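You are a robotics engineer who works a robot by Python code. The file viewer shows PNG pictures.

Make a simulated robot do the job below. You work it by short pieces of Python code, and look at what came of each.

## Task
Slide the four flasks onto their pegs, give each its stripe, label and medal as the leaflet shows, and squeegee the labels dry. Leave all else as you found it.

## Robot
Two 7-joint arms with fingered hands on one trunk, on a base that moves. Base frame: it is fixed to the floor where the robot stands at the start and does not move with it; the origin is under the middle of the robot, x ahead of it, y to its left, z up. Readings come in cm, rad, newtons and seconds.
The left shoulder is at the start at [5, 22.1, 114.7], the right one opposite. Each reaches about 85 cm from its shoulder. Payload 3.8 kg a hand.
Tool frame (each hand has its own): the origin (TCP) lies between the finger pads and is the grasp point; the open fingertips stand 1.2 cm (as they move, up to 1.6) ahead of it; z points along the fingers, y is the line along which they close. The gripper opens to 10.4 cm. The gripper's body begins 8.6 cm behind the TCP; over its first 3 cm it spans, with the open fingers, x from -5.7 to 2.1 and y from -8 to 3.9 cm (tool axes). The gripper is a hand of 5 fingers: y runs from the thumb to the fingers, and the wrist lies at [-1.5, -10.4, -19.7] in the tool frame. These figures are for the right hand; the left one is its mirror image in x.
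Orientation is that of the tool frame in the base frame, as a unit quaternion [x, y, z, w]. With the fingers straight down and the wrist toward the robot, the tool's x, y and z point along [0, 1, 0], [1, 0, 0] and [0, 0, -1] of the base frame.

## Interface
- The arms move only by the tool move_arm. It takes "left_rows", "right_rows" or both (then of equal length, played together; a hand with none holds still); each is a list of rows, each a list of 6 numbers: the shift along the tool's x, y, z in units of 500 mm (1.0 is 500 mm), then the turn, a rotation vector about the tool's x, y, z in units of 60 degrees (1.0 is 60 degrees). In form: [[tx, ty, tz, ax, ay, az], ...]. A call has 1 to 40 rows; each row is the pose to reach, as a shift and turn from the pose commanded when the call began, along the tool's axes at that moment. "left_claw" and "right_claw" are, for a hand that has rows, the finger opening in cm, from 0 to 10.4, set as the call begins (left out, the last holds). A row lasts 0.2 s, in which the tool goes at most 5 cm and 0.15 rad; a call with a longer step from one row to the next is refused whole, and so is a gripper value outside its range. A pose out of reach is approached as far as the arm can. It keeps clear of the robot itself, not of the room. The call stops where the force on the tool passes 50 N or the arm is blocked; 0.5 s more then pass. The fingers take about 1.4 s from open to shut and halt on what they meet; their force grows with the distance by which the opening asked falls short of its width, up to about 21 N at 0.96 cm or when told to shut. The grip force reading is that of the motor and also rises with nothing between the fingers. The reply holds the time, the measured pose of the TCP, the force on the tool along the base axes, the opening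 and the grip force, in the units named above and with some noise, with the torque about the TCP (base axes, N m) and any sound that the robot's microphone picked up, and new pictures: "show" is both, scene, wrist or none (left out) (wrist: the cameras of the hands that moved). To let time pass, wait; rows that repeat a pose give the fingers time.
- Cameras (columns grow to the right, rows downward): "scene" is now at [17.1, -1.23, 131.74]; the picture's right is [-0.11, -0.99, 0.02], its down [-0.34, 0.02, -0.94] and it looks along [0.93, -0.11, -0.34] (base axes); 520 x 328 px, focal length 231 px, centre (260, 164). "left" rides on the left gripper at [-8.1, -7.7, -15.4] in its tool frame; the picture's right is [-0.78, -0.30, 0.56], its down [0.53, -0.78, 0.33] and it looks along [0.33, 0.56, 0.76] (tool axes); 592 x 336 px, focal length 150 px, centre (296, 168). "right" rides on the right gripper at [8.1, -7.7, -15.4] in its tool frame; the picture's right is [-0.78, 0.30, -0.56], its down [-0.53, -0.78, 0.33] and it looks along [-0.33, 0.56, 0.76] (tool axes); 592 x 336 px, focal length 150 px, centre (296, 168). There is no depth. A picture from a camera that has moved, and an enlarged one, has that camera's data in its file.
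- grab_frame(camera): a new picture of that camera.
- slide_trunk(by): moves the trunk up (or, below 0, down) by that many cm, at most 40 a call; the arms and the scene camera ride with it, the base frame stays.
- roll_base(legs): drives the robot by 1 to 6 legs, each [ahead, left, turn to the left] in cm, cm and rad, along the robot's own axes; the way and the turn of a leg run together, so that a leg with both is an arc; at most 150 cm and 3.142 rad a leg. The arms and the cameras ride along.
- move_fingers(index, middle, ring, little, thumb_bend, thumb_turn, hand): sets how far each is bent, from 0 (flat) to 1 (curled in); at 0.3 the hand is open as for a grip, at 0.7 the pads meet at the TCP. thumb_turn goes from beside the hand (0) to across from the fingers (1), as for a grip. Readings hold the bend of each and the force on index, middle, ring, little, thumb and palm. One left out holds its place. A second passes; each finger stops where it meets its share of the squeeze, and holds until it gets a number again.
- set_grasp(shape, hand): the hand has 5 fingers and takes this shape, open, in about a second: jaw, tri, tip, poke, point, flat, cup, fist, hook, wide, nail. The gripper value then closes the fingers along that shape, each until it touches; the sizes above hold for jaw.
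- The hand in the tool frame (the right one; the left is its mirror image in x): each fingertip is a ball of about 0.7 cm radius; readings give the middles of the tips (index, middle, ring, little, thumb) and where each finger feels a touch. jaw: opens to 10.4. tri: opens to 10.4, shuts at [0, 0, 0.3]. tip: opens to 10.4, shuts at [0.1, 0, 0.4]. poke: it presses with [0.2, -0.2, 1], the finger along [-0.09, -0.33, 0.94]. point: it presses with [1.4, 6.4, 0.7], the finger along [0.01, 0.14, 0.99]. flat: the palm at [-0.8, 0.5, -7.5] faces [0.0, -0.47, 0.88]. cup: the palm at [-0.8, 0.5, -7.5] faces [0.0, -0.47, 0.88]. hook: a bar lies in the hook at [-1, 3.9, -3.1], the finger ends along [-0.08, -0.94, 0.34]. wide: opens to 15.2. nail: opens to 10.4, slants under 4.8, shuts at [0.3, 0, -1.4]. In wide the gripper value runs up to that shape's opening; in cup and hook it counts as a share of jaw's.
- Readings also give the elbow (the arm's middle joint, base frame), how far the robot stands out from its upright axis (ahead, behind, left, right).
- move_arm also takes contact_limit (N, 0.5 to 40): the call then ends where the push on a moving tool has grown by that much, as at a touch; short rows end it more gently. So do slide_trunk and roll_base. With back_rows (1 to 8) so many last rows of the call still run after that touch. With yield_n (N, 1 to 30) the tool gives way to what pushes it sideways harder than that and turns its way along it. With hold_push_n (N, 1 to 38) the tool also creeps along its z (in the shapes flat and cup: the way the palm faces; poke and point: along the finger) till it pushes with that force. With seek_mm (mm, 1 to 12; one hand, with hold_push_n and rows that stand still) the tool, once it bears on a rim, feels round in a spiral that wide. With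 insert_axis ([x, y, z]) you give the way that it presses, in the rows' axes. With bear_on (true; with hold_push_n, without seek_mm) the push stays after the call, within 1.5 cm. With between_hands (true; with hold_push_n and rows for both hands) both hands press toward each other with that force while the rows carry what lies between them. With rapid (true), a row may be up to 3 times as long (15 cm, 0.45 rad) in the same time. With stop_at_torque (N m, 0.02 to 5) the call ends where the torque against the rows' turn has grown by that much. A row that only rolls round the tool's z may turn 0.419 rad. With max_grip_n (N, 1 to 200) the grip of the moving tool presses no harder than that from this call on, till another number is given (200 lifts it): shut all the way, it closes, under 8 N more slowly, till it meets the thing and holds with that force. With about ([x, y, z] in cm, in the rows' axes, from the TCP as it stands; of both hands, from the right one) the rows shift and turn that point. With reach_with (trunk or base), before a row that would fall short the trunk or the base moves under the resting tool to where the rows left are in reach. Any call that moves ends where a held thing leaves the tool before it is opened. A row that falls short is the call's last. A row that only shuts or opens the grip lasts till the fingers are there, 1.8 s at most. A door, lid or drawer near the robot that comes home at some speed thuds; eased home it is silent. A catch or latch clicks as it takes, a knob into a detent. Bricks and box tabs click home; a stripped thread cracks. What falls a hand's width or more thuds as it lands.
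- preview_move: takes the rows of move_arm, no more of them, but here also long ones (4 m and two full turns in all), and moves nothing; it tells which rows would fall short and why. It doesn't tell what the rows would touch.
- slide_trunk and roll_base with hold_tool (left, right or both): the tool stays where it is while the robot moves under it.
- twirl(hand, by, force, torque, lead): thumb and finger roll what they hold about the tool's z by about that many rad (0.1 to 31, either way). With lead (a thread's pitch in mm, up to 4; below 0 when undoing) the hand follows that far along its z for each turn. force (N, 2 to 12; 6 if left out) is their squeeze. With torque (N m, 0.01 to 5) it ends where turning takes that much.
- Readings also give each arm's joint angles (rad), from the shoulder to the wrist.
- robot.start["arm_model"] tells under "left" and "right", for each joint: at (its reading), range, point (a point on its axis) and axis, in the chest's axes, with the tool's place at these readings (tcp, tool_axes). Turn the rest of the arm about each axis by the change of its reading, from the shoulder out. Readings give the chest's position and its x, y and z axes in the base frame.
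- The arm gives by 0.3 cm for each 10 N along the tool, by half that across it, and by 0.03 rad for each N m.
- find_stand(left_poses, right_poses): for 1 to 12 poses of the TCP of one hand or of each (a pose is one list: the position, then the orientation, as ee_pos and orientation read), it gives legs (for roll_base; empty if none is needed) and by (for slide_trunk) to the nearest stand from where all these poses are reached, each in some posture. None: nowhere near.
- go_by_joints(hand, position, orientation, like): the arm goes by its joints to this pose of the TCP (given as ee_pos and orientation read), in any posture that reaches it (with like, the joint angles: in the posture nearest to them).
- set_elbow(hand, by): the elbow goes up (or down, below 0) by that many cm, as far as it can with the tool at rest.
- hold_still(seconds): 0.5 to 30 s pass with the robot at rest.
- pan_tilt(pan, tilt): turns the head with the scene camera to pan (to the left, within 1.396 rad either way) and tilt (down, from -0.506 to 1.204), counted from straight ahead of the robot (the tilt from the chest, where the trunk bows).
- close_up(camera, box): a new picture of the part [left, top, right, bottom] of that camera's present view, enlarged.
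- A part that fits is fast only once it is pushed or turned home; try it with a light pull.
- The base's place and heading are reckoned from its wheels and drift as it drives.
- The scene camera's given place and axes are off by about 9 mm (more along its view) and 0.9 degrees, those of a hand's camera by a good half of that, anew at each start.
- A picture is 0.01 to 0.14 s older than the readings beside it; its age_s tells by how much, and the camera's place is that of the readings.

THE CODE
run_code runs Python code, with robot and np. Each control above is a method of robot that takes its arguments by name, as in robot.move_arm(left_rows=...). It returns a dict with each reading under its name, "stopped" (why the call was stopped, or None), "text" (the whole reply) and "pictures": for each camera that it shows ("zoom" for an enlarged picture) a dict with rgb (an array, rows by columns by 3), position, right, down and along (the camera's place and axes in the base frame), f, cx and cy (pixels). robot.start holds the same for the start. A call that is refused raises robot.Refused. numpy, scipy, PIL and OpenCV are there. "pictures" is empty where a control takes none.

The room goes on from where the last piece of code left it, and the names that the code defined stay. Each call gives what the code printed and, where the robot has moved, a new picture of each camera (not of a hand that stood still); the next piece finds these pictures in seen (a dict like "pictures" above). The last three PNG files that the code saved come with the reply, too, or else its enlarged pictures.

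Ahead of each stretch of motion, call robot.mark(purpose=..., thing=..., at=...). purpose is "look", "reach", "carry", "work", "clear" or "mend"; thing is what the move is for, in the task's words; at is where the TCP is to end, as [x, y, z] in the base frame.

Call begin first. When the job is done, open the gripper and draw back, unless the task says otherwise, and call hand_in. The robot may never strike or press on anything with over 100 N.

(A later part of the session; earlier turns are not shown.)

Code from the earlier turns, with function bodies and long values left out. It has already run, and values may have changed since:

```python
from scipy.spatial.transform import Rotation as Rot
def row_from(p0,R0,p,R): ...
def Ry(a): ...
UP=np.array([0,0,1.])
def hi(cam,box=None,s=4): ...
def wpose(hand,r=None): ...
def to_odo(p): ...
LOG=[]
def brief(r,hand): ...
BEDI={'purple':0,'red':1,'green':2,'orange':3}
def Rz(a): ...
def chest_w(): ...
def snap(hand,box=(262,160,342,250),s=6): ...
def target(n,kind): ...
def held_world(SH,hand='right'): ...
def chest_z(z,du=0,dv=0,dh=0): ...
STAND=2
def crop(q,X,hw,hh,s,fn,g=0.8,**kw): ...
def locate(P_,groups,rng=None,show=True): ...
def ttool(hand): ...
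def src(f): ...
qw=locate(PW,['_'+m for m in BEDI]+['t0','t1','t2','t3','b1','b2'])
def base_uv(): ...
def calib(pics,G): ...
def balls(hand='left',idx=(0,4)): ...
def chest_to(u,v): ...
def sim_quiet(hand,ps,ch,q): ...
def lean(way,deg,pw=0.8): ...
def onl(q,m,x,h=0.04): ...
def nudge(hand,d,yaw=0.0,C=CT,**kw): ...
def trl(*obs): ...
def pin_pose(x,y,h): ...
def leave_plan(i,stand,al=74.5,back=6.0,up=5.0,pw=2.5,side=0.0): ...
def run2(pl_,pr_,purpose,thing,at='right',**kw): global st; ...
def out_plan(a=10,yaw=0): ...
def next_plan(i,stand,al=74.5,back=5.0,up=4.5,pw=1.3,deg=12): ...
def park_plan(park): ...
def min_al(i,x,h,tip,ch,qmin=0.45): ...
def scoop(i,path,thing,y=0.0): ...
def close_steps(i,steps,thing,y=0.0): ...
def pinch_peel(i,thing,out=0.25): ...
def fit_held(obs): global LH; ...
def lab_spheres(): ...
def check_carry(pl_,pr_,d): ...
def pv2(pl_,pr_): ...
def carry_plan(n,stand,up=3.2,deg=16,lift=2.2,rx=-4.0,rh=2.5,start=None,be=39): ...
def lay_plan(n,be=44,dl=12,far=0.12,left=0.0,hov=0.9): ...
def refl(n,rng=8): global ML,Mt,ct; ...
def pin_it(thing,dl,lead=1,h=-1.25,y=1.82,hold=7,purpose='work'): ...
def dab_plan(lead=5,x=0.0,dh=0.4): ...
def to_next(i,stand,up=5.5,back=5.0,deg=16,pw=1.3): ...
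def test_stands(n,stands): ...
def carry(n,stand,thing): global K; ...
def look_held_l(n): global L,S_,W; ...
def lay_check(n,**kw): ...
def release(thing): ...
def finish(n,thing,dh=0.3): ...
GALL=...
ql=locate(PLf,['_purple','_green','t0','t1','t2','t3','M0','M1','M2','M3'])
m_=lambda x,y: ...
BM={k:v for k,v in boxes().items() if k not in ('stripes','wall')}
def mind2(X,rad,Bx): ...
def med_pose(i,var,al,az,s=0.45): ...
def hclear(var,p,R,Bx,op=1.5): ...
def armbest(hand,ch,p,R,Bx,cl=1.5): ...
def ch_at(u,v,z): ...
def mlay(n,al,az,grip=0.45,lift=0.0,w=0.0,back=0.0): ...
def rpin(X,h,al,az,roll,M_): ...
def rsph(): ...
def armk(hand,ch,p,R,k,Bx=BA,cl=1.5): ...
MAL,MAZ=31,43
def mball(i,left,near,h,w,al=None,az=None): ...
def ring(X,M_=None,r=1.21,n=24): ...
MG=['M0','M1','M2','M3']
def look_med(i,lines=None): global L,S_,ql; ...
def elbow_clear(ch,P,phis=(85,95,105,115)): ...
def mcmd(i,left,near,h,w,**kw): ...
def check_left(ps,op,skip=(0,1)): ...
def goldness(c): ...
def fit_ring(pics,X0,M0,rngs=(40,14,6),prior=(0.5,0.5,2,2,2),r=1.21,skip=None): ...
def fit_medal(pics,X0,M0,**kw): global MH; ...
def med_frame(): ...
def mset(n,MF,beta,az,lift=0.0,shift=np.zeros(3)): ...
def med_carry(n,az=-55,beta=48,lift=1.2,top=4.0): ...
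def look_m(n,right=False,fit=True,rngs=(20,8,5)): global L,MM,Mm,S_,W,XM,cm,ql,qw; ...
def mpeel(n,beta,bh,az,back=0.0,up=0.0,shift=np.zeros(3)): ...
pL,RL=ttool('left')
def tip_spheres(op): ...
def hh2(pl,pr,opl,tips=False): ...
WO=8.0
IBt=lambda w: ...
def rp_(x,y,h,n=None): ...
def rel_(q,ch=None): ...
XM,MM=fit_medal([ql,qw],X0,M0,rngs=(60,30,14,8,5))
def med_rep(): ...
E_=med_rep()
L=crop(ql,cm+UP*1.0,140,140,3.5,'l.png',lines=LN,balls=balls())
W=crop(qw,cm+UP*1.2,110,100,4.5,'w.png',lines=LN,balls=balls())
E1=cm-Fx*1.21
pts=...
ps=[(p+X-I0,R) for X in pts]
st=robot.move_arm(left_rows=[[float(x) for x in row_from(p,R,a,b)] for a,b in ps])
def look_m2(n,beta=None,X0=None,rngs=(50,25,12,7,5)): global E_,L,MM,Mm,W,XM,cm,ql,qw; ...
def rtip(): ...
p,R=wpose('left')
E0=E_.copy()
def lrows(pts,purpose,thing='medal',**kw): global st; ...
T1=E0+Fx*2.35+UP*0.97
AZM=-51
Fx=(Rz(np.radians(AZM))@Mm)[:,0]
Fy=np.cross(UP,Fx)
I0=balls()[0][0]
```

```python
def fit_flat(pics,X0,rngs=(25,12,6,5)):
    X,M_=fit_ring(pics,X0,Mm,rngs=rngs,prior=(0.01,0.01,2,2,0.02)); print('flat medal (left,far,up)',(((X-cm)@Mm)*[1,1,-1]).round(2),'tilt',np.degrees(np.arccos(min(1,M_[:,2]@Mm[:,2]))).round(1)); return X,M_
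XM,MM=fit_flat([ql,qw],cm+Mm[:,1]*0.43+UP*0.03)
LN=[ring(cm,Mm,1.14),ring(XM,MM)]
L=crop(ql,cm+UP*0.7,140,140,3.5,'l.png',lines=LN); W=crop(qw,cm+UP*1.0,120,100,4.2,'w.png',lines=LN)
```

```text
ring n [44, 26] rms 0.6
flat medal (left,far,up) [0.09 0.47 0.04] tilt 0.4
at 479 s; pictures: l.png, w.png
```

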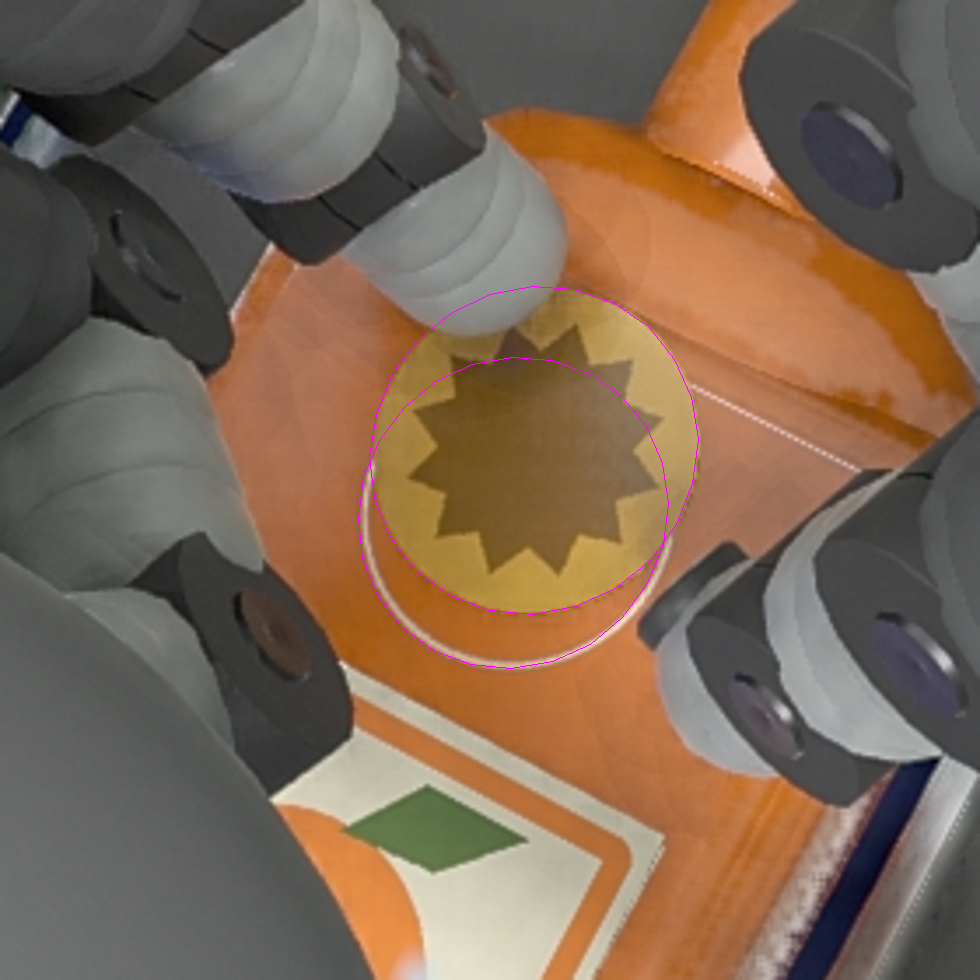

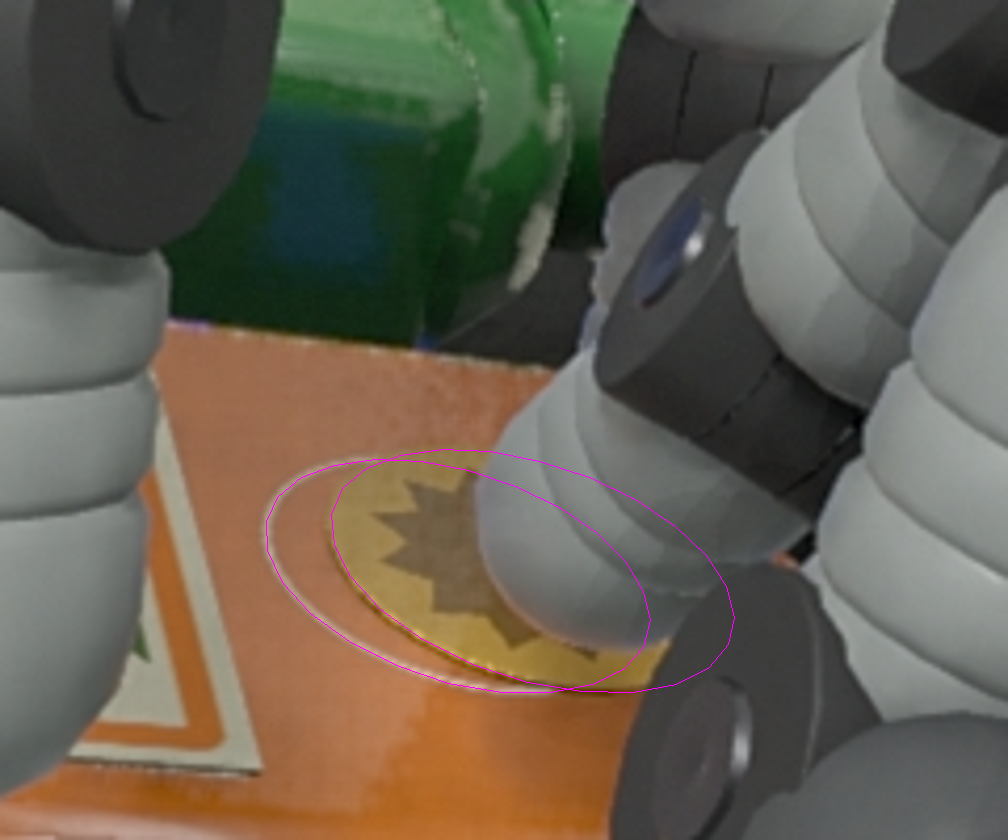

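```python
p,R=wpose('left'); pl_=[(p+Fx*a+UP*b,R) for a,b in ((0.1,0.3),(0.4,0.9),(0.8,1.5),(1.0,1.8))]
pr,Rr=wpose('right'); T0=rtip(); T1=cm+Mm[:,0]*0.05+Mm[:,1]*0.4+UP*(0.7+0.25)
pr_=[(pr+(T1-T0)*[s,s,t],Rr) for s,t in ((0,0),(0.1,0.0),(0.35,0.1),(0.65,0.3),(0.9,0.6),(1,0.85),(1,1))]
print([hh2(pl_[min(k,3)],pr_[k],WO,True)[0] for k in range(7)])
run2(pl_,pr_,'mend','medal')
def look_f(n,X0=None):
    global ql,qw,L,W,Mm,cm,XM,MM
    G=['_'+m for m in BEDI]+['t0','t1','t2','t3']
    ql=locate(dict(hi('left',[150,40,480,320],6),stand=STAND),G); Mm,cm=target(n,'m')
    qw=locate(snap('right',(120,60,400,290),6),G+['b1','b2'])
    XM,MM=fit_flat([ql,qw],XM if X0 is None else X0); LN=[ring(cm,Mm,1.14),ring(XM,MM)]
    print('index',(((balls()[0][0]-cm)@Mm)*[1,1,-1]).round(2),'right tip',(((rtip()-cm)@Mm)*[1,1,-1]).round(2))
    L=crop(ql,cm+UP*0.3,140,140,3.5,'l.png',lines=LN); W=crop(qw,cm+UP*0.5,120,100,4.2,'w.png',lines=LN,balls=[(rtip(),0.7)])
look_f('orange')
```

```text
[1.47, 1.39, 1.45, 1.35, 0.67, 0.37, 0.34]
t=480.9 stop=None left rk=[ -6.59 -15.75   8.51] F=[0.5, -0.4, -0.1] T=[0.03, 0.01, 0.0] w=8.0 gf=0.0 ff=[0.0, 0.1, 0.1, 0.1, 0.0, 0.1] el=[ 43.   1. 118.] q=[2.536, 0.496, -1.782, 1.946, -1.459, 1.524, -0.717]
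   | left joints allow a turn about the tool's z of: [1.92, -4.363]
   | right joints allow a turn about the tool's z of: [1.047, -5.76]
t=480.9 stop=None right rk=[ -5.35 -14.64   5.36] F=[-0.7, -0.5, 1.1] T=[-0.01, 0.01, 0.0] w=0.01 gf=0.0 ff=[0.1, 0.0, 0.0, 0.0, 0.0, 0.1] el=[ 42. -75. 100.] q=[1.759, 0.897, -1.489, 1.803, -0.393, 0.641, 2.215]
   | left joints allow a turn about the tool's z of: [1.92, -4.363]
   | right joints allow a turn about the tool's z of: [1.047, -5.76]
locate 106 rms 0.52 true [ -6.51 -15.71   8.63] off [0.08 0.04 0.11] [ 0.002 -0.002 -0.   ]
locate 69 rms 0.69 true [ -5.31 -14.41   5.36] off [ 0.03  0.23 -0.  ] [ 0.003 -0.     0.   ]
ring n [34, 22] rms 0.44
flat medal (left,far,up) [0.07 0.46 0.04] tilt 0.1
index [1.65 2.2  2.76] right tip [-0.02  0.38  0.91]
at 481 s; pictures: scene, right, left, l.png, w.png
```

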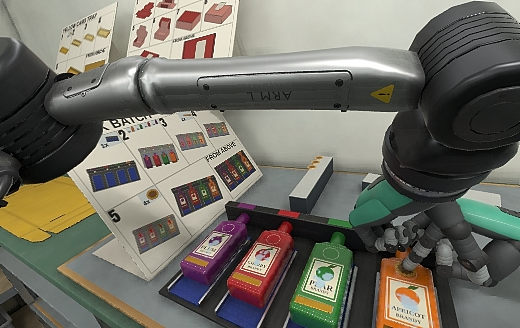

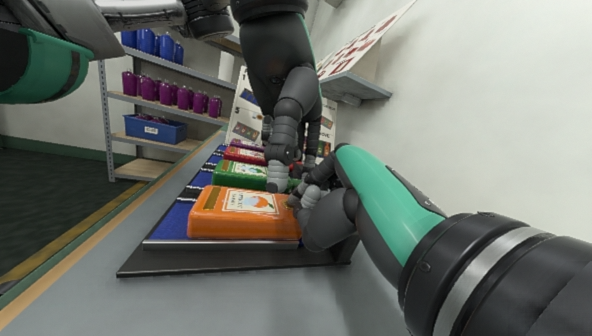

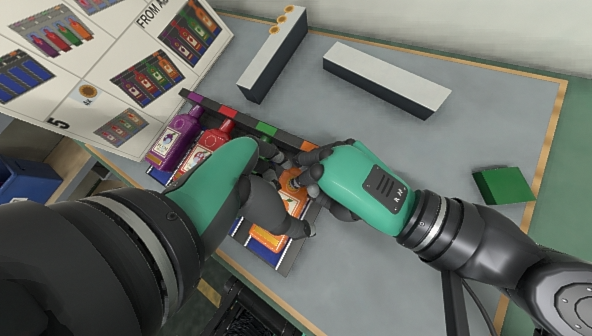

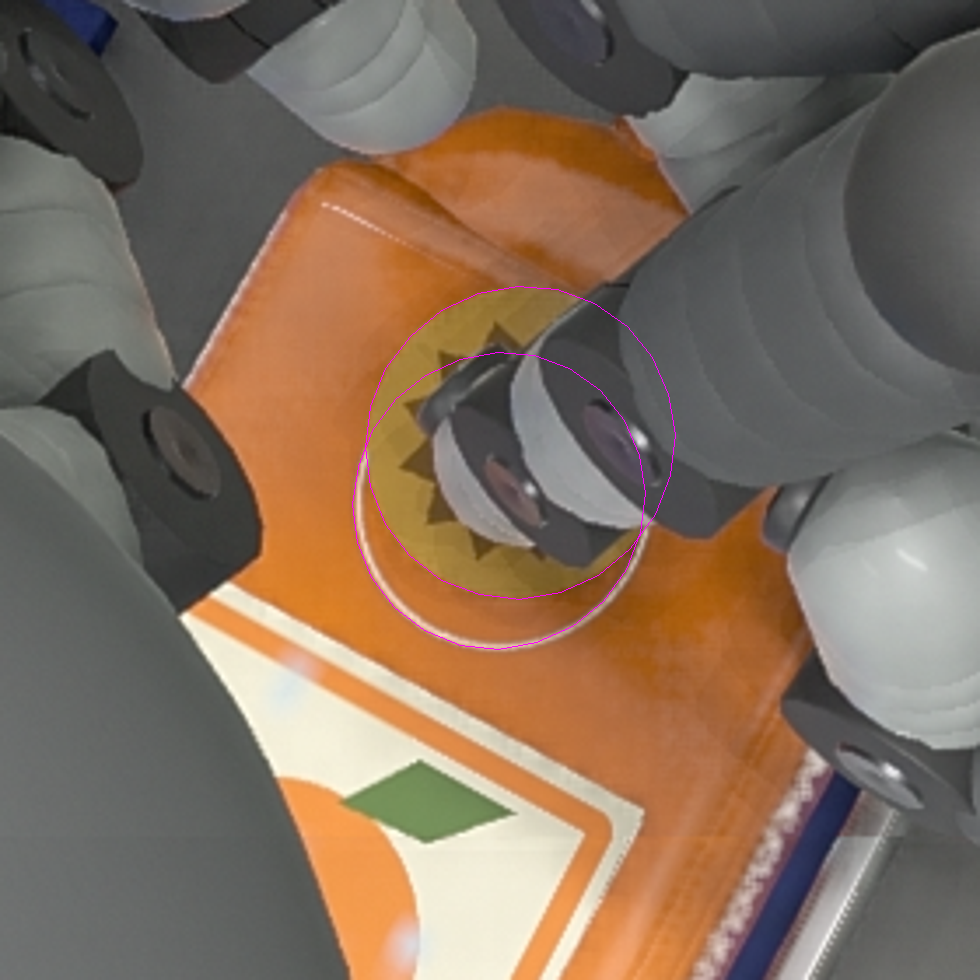

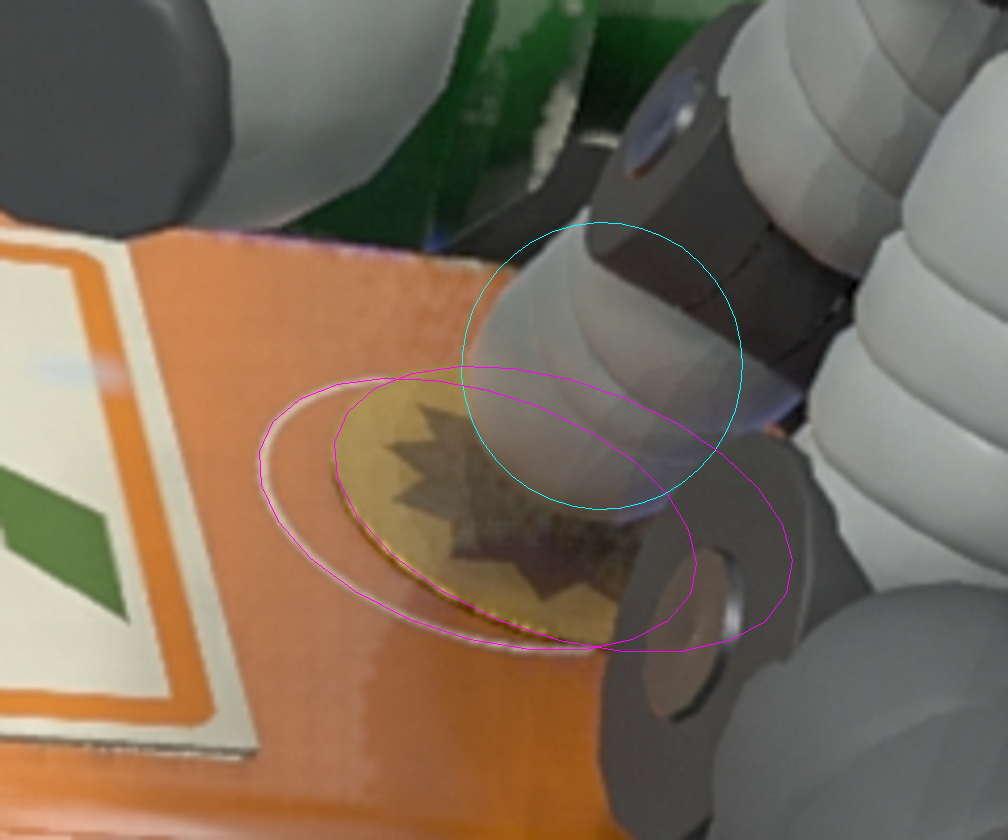

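```python
def rrows(ds,purpose,thing='medal',**kw):
    global st
    p,R=wpose('right'); ps=[(p+Mm[:,0]*a+Mm[:,1]*b+UP*c,R) for a,b,c in ds]
    robot.mark(purpose=purpose,thing=thing,at=[float(x) for x in to_odo(ps[-1][0]).round(1)])
    st=robot.move_arm(right_rows=[[float(x) for x in row_from(p,R,a,b)] for a,b in ps],**kw); LOG.append(st); brief(st,'right')
rrows([(0,0,-0.13),(0,-0.02,-0.2),(-0.02,-0.12,-0.22),(-0.04,-0.25,-0.22),(-0.05,-0.37,-0.22),(-0.06,-0.44,-0.22)],'mend')
look_f('orange',XM-Mm[:,1]*0.2)
```

```text
t=482.6 stop=None right rk=[ -5.74 -14.47   5.11] F=[0.3, -0.1, -0.7] T=[0.0, 0.03, 0.0] w=0.01 gf=0.0 ff=[0.2, 0.0, 0.1, 0.0, 0.1, 0.1] el=[ 42. -76. 100.] q=[1.754, 0.909, -1.489, 1.819, -0.394, 0.632, 2.211]
   | right joints allow a turn about the tool's z of: [1.047, -5.76]
locate 105 rms 0.51 true [ -6.48 -15.71   8.59] off [0.08 0.04 0.13] [ 0.002 -0.001 -0.   ]
locate 80 rms 0.7 true [ -5.68 -14.47   5.12] off [ 0.06 -0.01  0.01] [ 0.    -0.001 -0.001]
ring n [29, 19] rms 0.44
flat medal (left,far,up) [0.   0.31 0.04] tilt 0.3
index [1.65 2.23 2.72] right tip [-0.08  0.02  0.67]
at 483 s; pictures: scene, right, l.png, w.png
```

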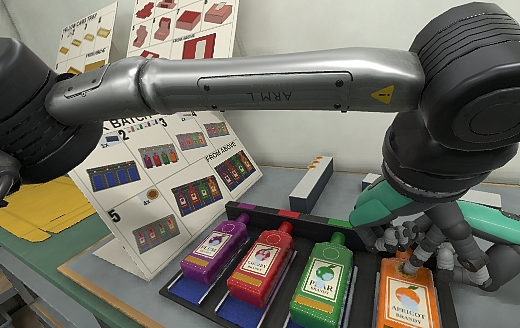

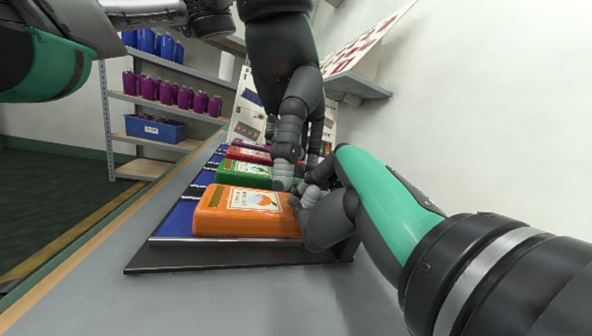

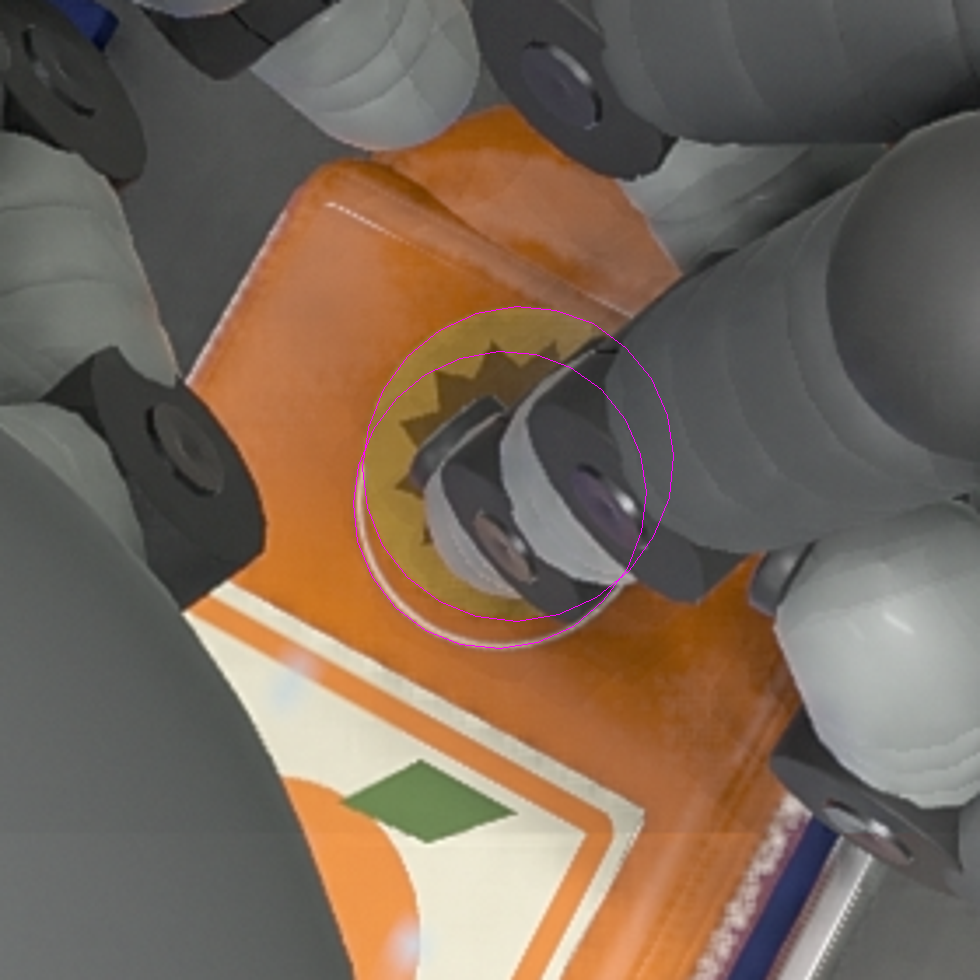

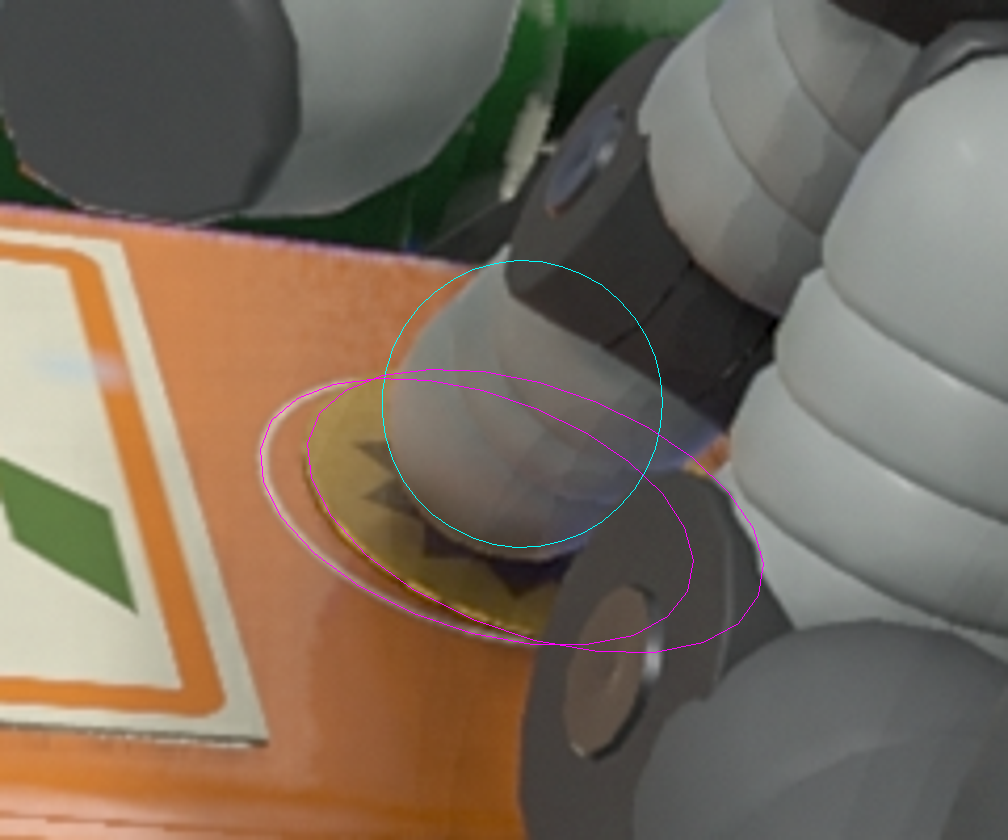

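```python
rrows([(0,-0.08,-0.02),(0,-0.18,-0.03),(0,-0.27,-0.03),(0,-0.32,-0.03)],'mend')
look_f('orange',XM-Mm[:,1]*0.25)
```

```text
t=483.7 stop=None right rk=[ -6.05 -14.61   5.13] F=[-0.8, 1.1, 1.3] T=[-0.03, -0.01, 0.02] w=0.01 gf=0.1 ff=[0.6, 0.0, 0.1, 0.0, 0.0, 0.0] el=[ 42. -75. 100.] q=[1.754, 0.916, -1.491, 1.834, -0.396, 0.625, 2.215]
   | right_touch: [[0.02, -0.49, 0.65], -, -, -, -]
   | right joints allow a turn about the tool's z of: [1.047, -5.76]
locate 104 rms 0.49 true [ -6.48 -15.72   8.59] off [0.09 0.04 0.12] [ 0.002 -0.001  0.   ]
locate 81 rms 0.67 true [ -6.04 -14.46   5.07] off [ 0.    0.15 -0.06] [ 0.001  0.001 -0.001]
ring n [30, 17] rms 0.41
flat medal (left,far,up) [-0.    0.02  0.03] tilt 0.3
index [1.63 2.22 2.72] right tip [-0.21 -0.31  0.57]
at 484 s; pictures: scene, right, l.png, w.png
```

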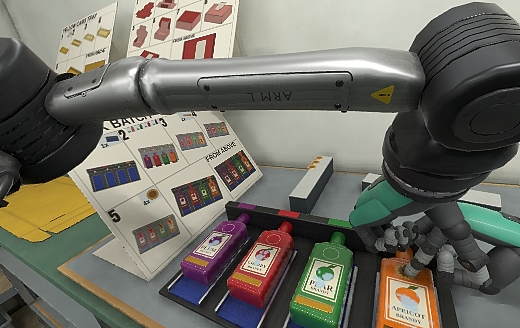

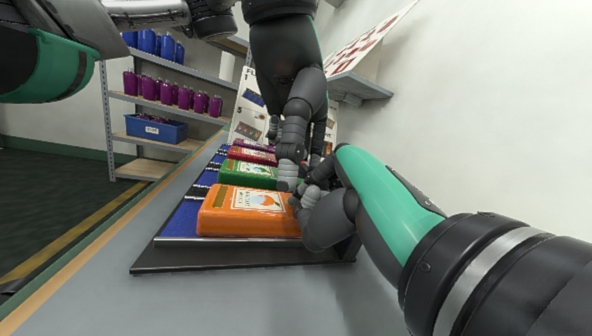

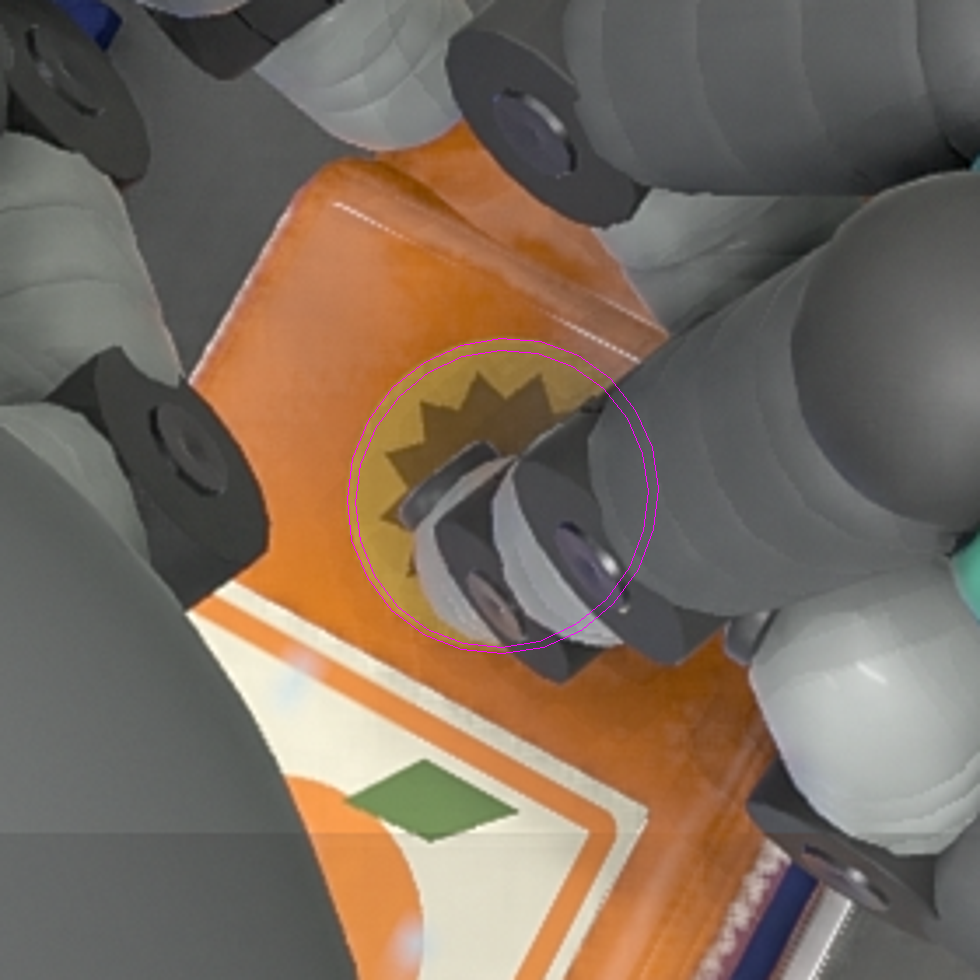

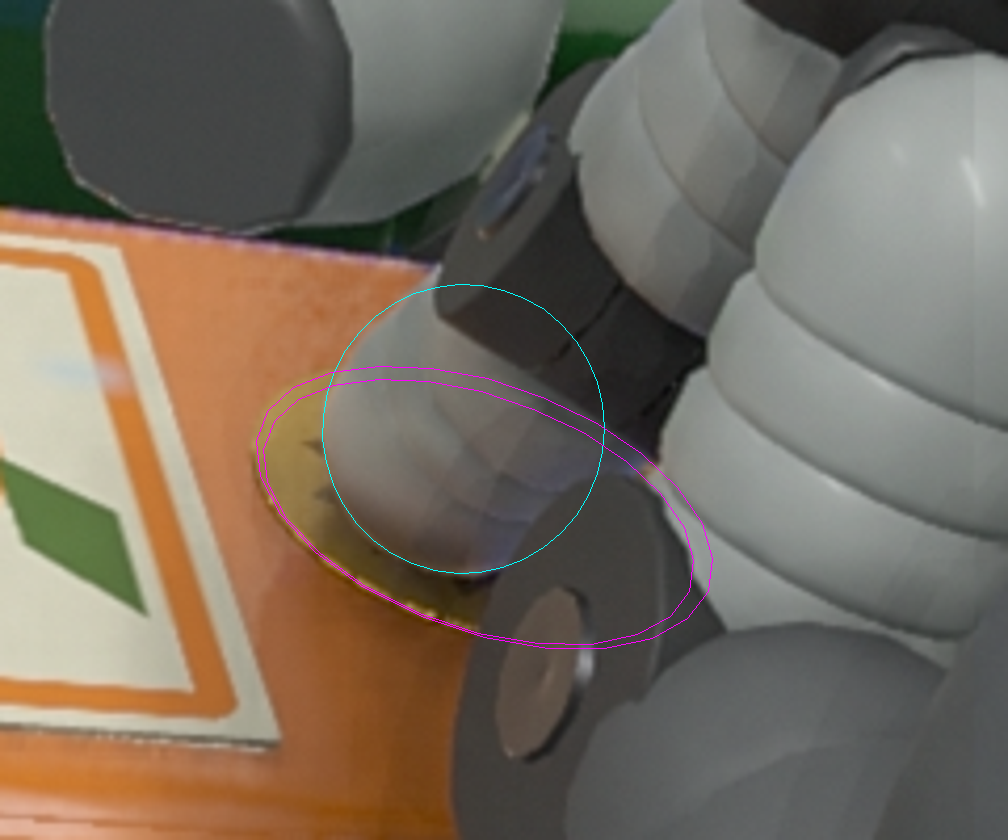

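```python
t0=np.array(st['right_fingertips'][0])
rrows([(0,0.0,-0.15),(0,0.0,-0.3),(0,0,-0.35)],'work')
print(st['right_fingertips'][0],t0)
look_f('orange')
```

```text
t=484.3 stop=None right rk=[ -6.13 -14.57   5.04] F=[-0.7, -0.6, 2.9] T=[0.02, -0.01, -0.03] w=0.01 gf=0.0 ff=[2.1, 0.0, 0.1, 0.1, 0.0, 0.1] el=[ 42. -76. 100.] q=[1.749, 0.915, -1.491, 1.834, -0.394, 0.625, 2.21]
   | right_touch: [[-0.01, -0.3, 0.66], -, -, -, -]
   | right joints allow a turn about the tool's z of: [1.047, -5.76]
[0.25, 0.12, 0.26] [ 0.2  -0.07  0.26]
locate 103 rms 0.51 true [ -6.5  -15.74   8.61] off [0.09 0.04 0.12] [ 0.002 -0.001 -0.   ]
locate 87 rms 0.71 true [ -6.05 -14.46   4.93] off [ 0.08  0.11 -0.11] [ 0.001 -0.001 -0.002]
ring n [29, 20] rms 0.47
flat medal (left,far,up) [0.   0.03 0.03] tilt 0.3
index [1.61 2.2  2.74] right tip [-0.07 -0.31  0.56]
at 484 s; pictures: scene, l.png, w.png
```

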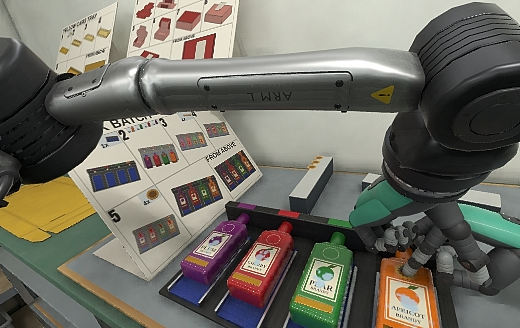

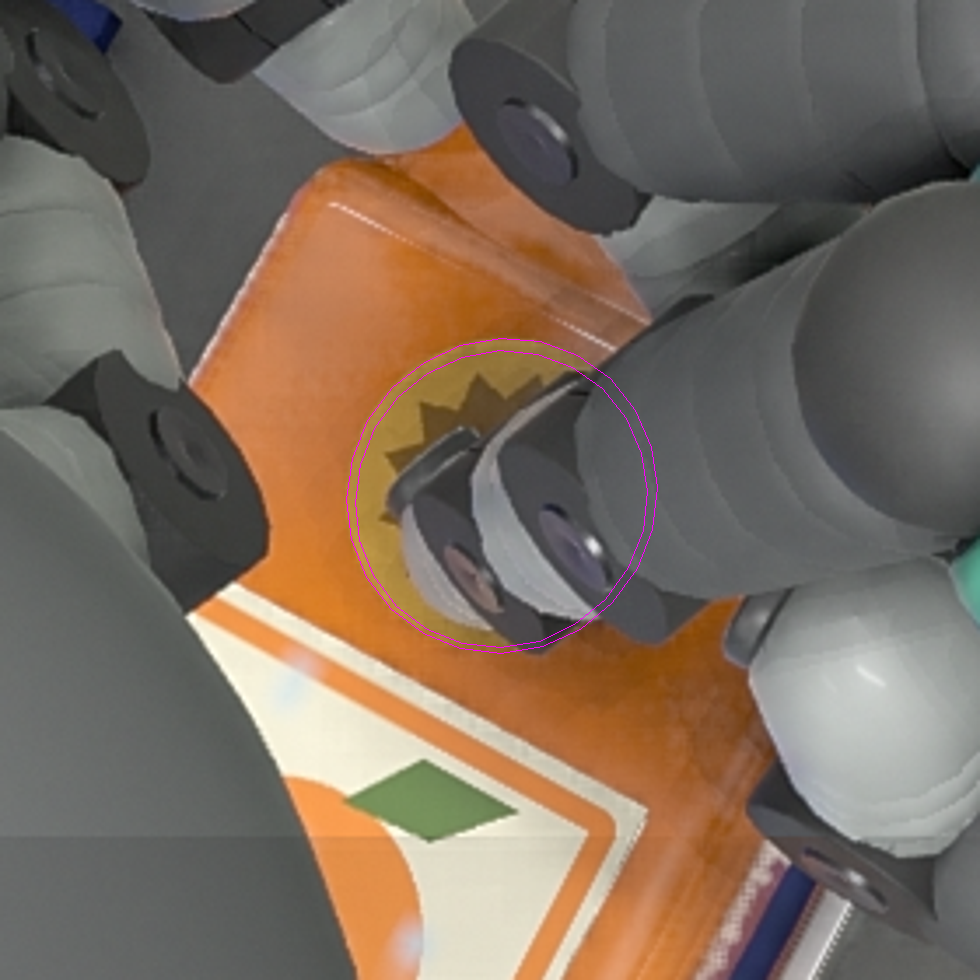

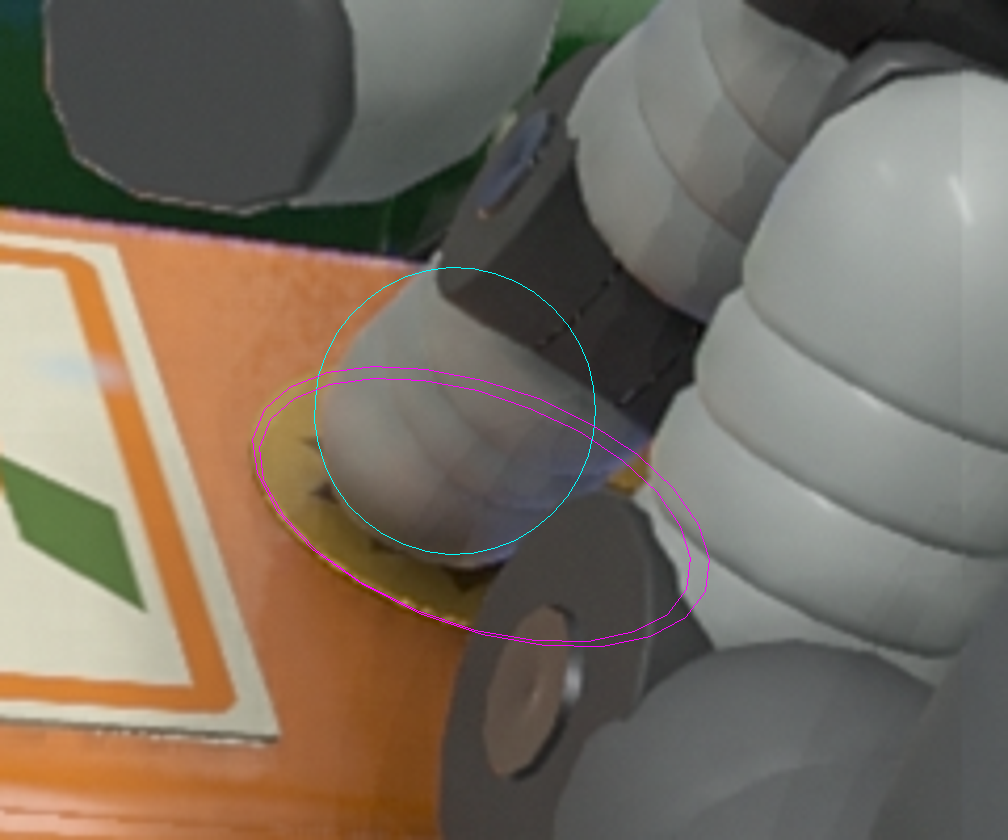

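```python
p,R=ttool('right'); S=rsph(); X=p+S[:,:3]@R.T; print(mind2(X[2:],S[2:,3],BM))
rrows([(0,0.02,-0.3),(0,0.04,-0.6),(0,0.05,-0.85),(0,0.05,-1.0),(0,0.05,-1.0),(0,0.05,-1.0),(0,0.05,-1.0)],'work')
print(st['right_fingertips'][0])
look_f('orange')
```

```text
(0.9, 'rackwall', 10)
t=486.2 stop=None right rk=[ -6.2  -14.81   4.72] F=[0.3, -3.4, 19.5] T=[0.13, 0.03, 0.07] w=0.01 gf=0.1 ff=[18.3, 0.1, 0.0, 0.0, 0.0, 0.1] el=[ 42. -76. 100.] q=[1.728, 0.92, -1.48, 1.833, -0.386, 0.625, 2.183]
   | left_mean force: [0.38, 0.1, 0.22]
   | right_mean force: [-0.71, -4.38, 18.13]
   | right_touch: [[-0.21, 0.42, 0.93], -, -, -, -]
   | right joints allow a turn about the tool's z of: [1.047, -5.76]
[0.2, 0.42, 0.36]
locate 104 rms 0.49 true [ -6.64 -15.76   8.66] off [ 0.12 -0.02 -0.01] [ 0.003 -0.002 -0.   ]
locate 88 rms 0.73 true [ -6.14 -14.6    4.69] off [ 0.06  0.21 -0.03] [ 0.     0.    -0.002]
ring n [29, 19] rms 0.46
flat medal (left,far,up) [0.01 0.02 0.03] tilt 0.2
index [1.59 2.06 2.8 ] right tip [ 0.07 -0.27  0.43]
at 486 s; pictures: scene, l.png, w.png
```

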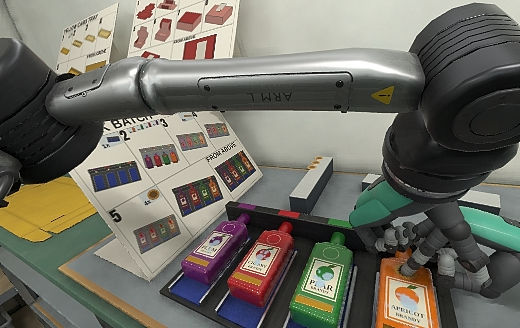

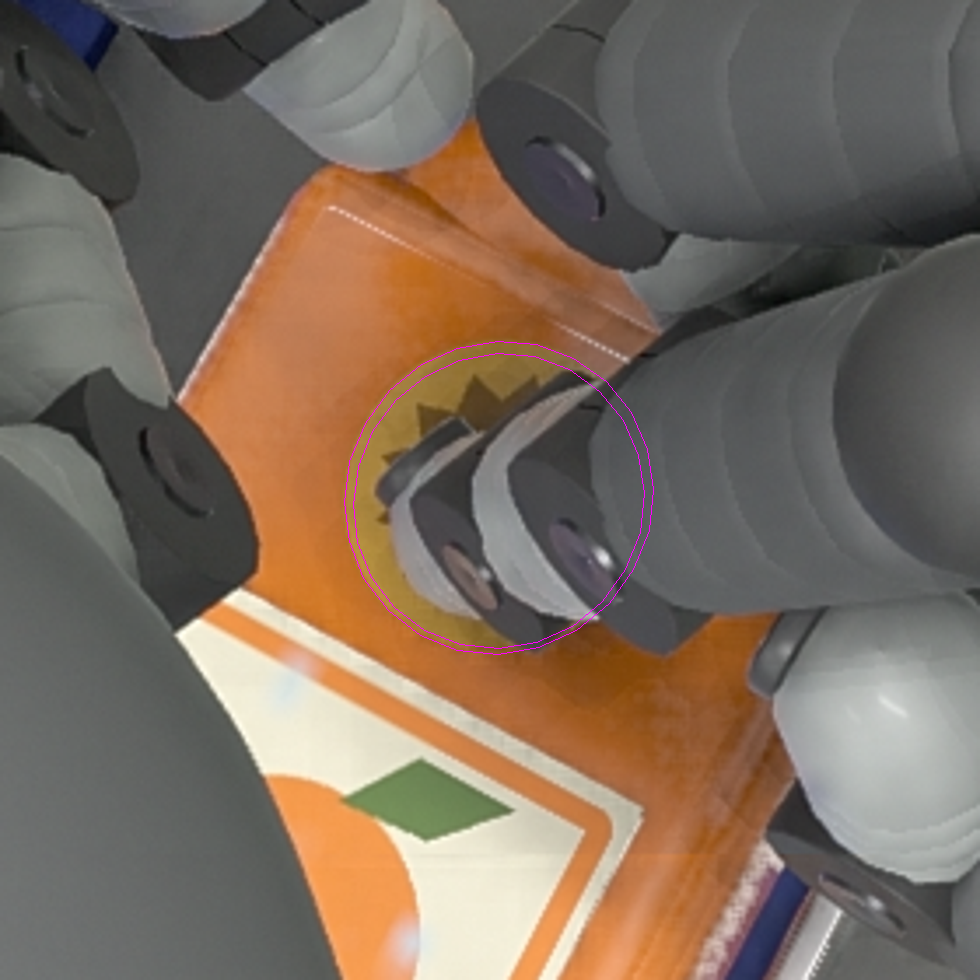

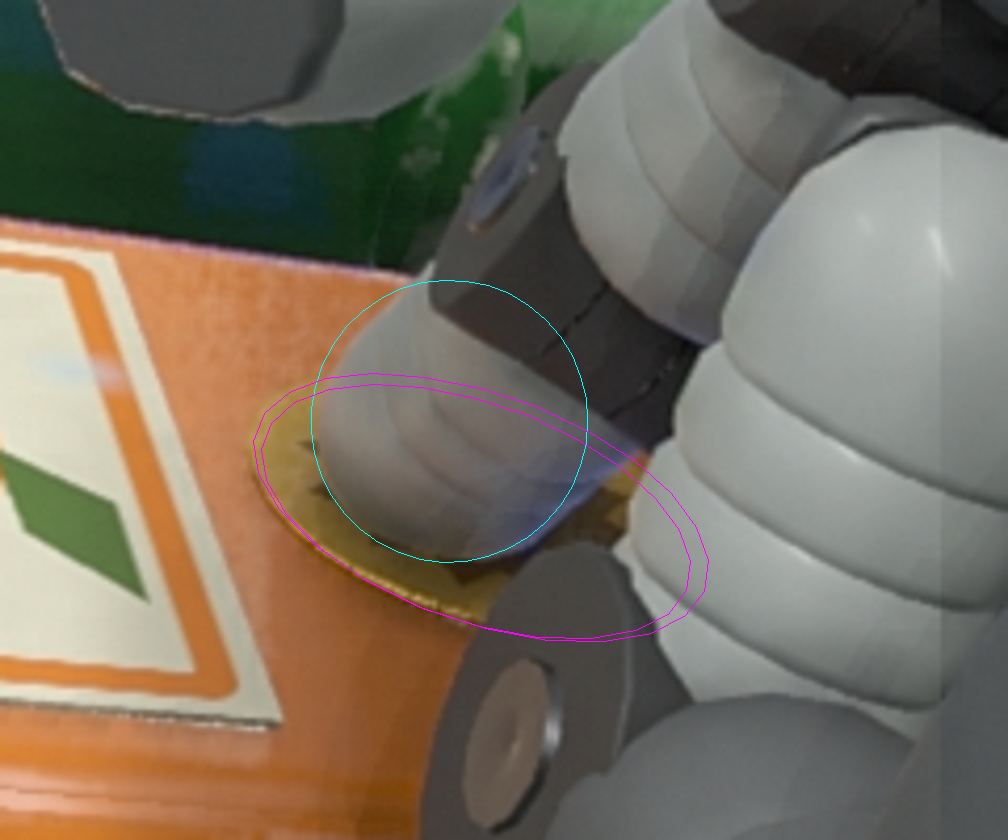

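```python
print(MG,GALL,MAL,MAZ,base_uv(),chest_z(),st['trunk travel left (down, up)'])
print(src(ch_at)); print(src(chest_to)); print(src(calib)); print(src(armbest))
for i in (1,2,3):
    P_=mball(i,1.1,0.15,-0.85,1.8)
    for u,v in ((12.3,-33),(13.5,-33),(14.5,-33),(15.5,-32),(16.5,-33),(17.7,-33),(17.7,-28)):
        print(i,u,v,[armk('left',ch_at(u,v,z),*P_,1,Bx=BM)[:2] for z in (103,100,97)])
```

```text
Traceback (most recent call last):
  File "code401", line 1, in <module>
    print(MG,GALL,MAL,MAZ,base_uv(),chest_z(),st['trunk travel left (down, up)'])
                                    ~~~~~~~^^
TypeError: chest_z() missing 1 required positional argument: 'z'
at 486 s; pictures: none, as the robot has not moved
```

```python
print(MG,GALL,MAL,MAZ,base_uv(),chest_w()[0],st['trunk travel left (down, up)'])
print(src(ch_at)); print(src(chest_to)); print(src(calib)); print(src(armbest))
for i in (1,2,3):
    P_=mball(i,1.1,0.15,-0.85,1.8)
    for u,v in ((12.3,-33),(13.5,-33),(14.5,-33),(15.5,-32),(16.5,-33),(17.7,-33),(17.7,-28)):
        print(i,u,v,[armk('left',ch_at(u,v,z),*P_,1,Bx=BM)[:2] for z in (103,100,97)])
```

```text
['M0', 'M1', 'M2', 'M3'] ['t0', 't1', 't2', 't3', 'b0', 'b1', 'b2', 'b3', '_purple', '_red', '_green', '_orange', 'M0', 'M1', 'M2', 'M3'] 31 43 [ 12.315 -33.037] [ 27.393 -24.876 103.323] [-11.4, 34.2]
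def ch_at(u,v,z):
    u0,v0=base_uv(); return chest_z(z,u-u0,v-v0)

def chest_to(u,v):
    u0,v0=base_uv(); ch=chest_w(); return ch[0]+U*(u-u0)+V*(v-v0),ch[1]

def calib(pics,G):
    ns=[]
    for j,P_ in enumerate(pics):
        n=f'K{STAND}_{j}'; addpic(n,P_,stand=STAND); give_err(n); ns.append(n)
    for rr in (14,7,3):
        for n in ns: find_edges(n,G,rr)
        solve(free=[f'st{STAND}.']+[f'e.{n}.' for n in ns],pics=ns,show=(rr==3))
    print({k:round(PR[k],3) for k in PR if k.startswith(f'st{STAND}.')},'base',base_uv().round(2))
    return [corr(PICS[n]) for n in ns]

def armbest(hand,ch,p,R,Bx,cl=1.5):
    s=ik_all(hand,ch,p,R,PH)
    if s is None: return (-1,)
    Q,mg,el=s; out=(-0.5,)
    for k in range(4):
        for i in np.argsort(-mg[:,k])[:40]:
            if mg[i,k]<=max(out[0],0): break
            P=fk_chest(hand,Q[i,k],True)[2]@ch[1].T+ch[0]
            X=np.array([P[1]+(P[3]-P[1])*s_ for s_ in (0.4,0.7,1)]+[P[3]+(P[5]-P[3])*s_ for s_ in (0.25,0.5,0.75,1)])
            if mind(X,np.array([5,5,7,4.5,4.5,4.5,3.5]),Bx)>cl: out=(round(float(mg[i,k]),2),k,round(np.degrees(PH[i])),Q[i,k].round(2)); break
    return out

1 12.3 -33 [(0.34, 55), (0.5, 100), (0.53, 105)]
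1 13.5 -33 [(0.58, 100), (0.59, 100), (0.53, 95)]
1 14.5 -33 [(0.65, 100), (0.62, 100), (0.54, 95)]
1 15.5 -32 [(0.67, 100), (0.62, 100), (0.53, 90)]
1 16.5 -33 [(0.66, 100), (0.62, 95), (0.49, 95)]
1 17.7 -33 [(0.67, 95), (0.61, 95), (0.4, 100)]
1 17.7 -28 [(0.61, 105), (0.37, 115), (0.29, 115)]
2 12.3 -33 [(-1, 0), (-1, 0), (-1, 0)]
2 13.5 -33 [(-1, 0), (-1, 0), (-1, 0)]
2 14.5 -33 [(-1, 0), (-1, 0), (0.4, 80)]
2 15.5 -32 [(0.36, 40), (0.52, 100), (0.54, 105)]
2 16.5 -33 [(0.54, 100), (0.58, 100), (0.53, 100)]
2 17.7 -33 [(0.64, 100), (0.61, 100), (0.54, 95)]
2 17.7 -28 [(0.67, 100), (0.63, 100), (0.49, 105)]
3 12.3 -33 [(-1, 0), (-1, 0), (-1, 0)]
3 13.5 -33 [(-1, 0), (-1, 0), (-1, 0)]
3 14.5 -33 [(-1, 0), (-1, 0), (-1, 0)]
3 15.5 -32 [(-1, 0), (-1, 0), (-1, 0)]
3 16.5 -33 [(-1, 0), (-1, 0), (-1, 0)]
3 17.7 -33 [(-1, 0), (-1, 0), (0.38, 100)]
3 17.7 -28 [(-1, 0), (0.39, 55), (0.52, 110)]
at 486 s; pictures: none, as the robot has not moved
```

```python
if 'M0' in MG: MG.remove('M0')
if 'M0' in GALL: GALL.remove('M0')
Mo=Mm.copy(); Fx55=(Rz(np.radians(-55))@Mo)[:,0]; Fy55=np.cross(UP,Fx55)
RPL=Mo.T@Rot.from_rotvec(Fy55*np.radians(-4)).as_matrix()@RL   # hand attitude in the flask frame
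def ipose(n,X,w=8.0,daz=0.0,pit=0.0):
    "tool pose with the index ball centre at X"
    M_=target(n,'m')[0]; R=Rz(np.radians(daz))@M_@Rot.from_rotvec(Mo.T@Fy55*np.radians(pit)).as_matrix()@RPL; return X-R@IBt(w),R
for n in ('green','red','purple'):
    M_,c=target(n,'m'); F_=(Rz(np.radians(-55))@M_)[:,0]; P_=ipose(n,c+F_*1.2+UP*0.85)
    S=tip_spheres(8); X=P_[0]+S[:,:3]@P_[1].T
    print(n,'line el',np.degrees(np.arcsin(-P_[1][2,1])).round(1),'hand',mind2(X[1:],S[1:,3],BM))
    for u,v in ((12.3,-33),(10,-33),(7,-33),(5,-33),(12.3,-37),(8,-37),(15.5,-37)):
        print('  ',u,v,[armk('left',ch_at(u,v,z),*P_,1,Bx=BM)[:2] for z in (106,103,100,97)])
```

```text
green line el 4.1 hand (0.8, 'orange', 13)
   12.3 -33 [(0.23, 130), (0.22, 115), (0.23, 120), (0.24, 130)]
   10 -33 [(0.3, 130), (0.29, 125), (0.3, 125), (0.24, 130)]
   7 -33 [(0.41, 125), (0.39, 120), (0.37, 120), (0.3, 125)]
   5 -33 [(0.48, 115), (0.46, 120), (0.41, 120), (0.29, 120)]
   12.3 -37 [(0.17, 120), (0.16, 120), (0.17, 120), (0.19, 125)]
   8 -37 [(0.32, 120), (0.31, 105), (0.31, 115), (0.26, 115)]
   15.5 -37 [(0.07, 100), (0.06, 120), (0.08, 115), (0.1, 130)]
red line el 4.1 hand (0.8, 'green', 13)
   12.3 -33 [(0.12, 100), (0.12, 100), (0.12, 100), (0.14, 100)]
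   10 -33 [(0.21, 100), (0.19, 100), (0.2, 100), (0.21, 105)]
   7 -33 [(0.31, 100), (0.3, 100), (0.3, 100), (0.28, 105)]
   5 -33 [(0.39, 100), (0.37, 100), (0.37, 100), (0.3, 100)]
   12.3 -37 [(0.11, 80), (0.11, 80), (0.11, 80), (0.13, 85)]
   8 -37 [(0.27, 80), (0.25, 100), (0.25, 95), (0.26, 90)]
   15.5 -37 [(0.0, 100), (0.0, 80), (0.01, 80), (0.04, 85)]
purple line el 4.1 hand (0.8, 'red', 13)
   12.3 -33 [(0.13, 75), (0.12, 80), (0.13, 80), (0.15, 70)]
   10 -33 [(0.21, 80), (0.2, 80), (0.2, 70), (0.22, 75)]
   7 -33 [(0.32, 80), (0.31, 80), (0.3, 80), (0.28, 75)]
   5 -33 [(0.4, 80), (0.38, 90), (0.37, 80), (0.36, 80)]
   12.3 -37 [(0.17, 55), (0.16, 55), (0.17, 65), (0.18, 60)]
   8 -37 [(0.32, 80), (0.3, 80), (0.3, 70), (0.29, 65)]
   15.5 -37 [(0.06, 55), (0.06, 55), (0.07, 55), (0.1, 55)]
at 486 s; pictures: none, as the robot has not moved
```

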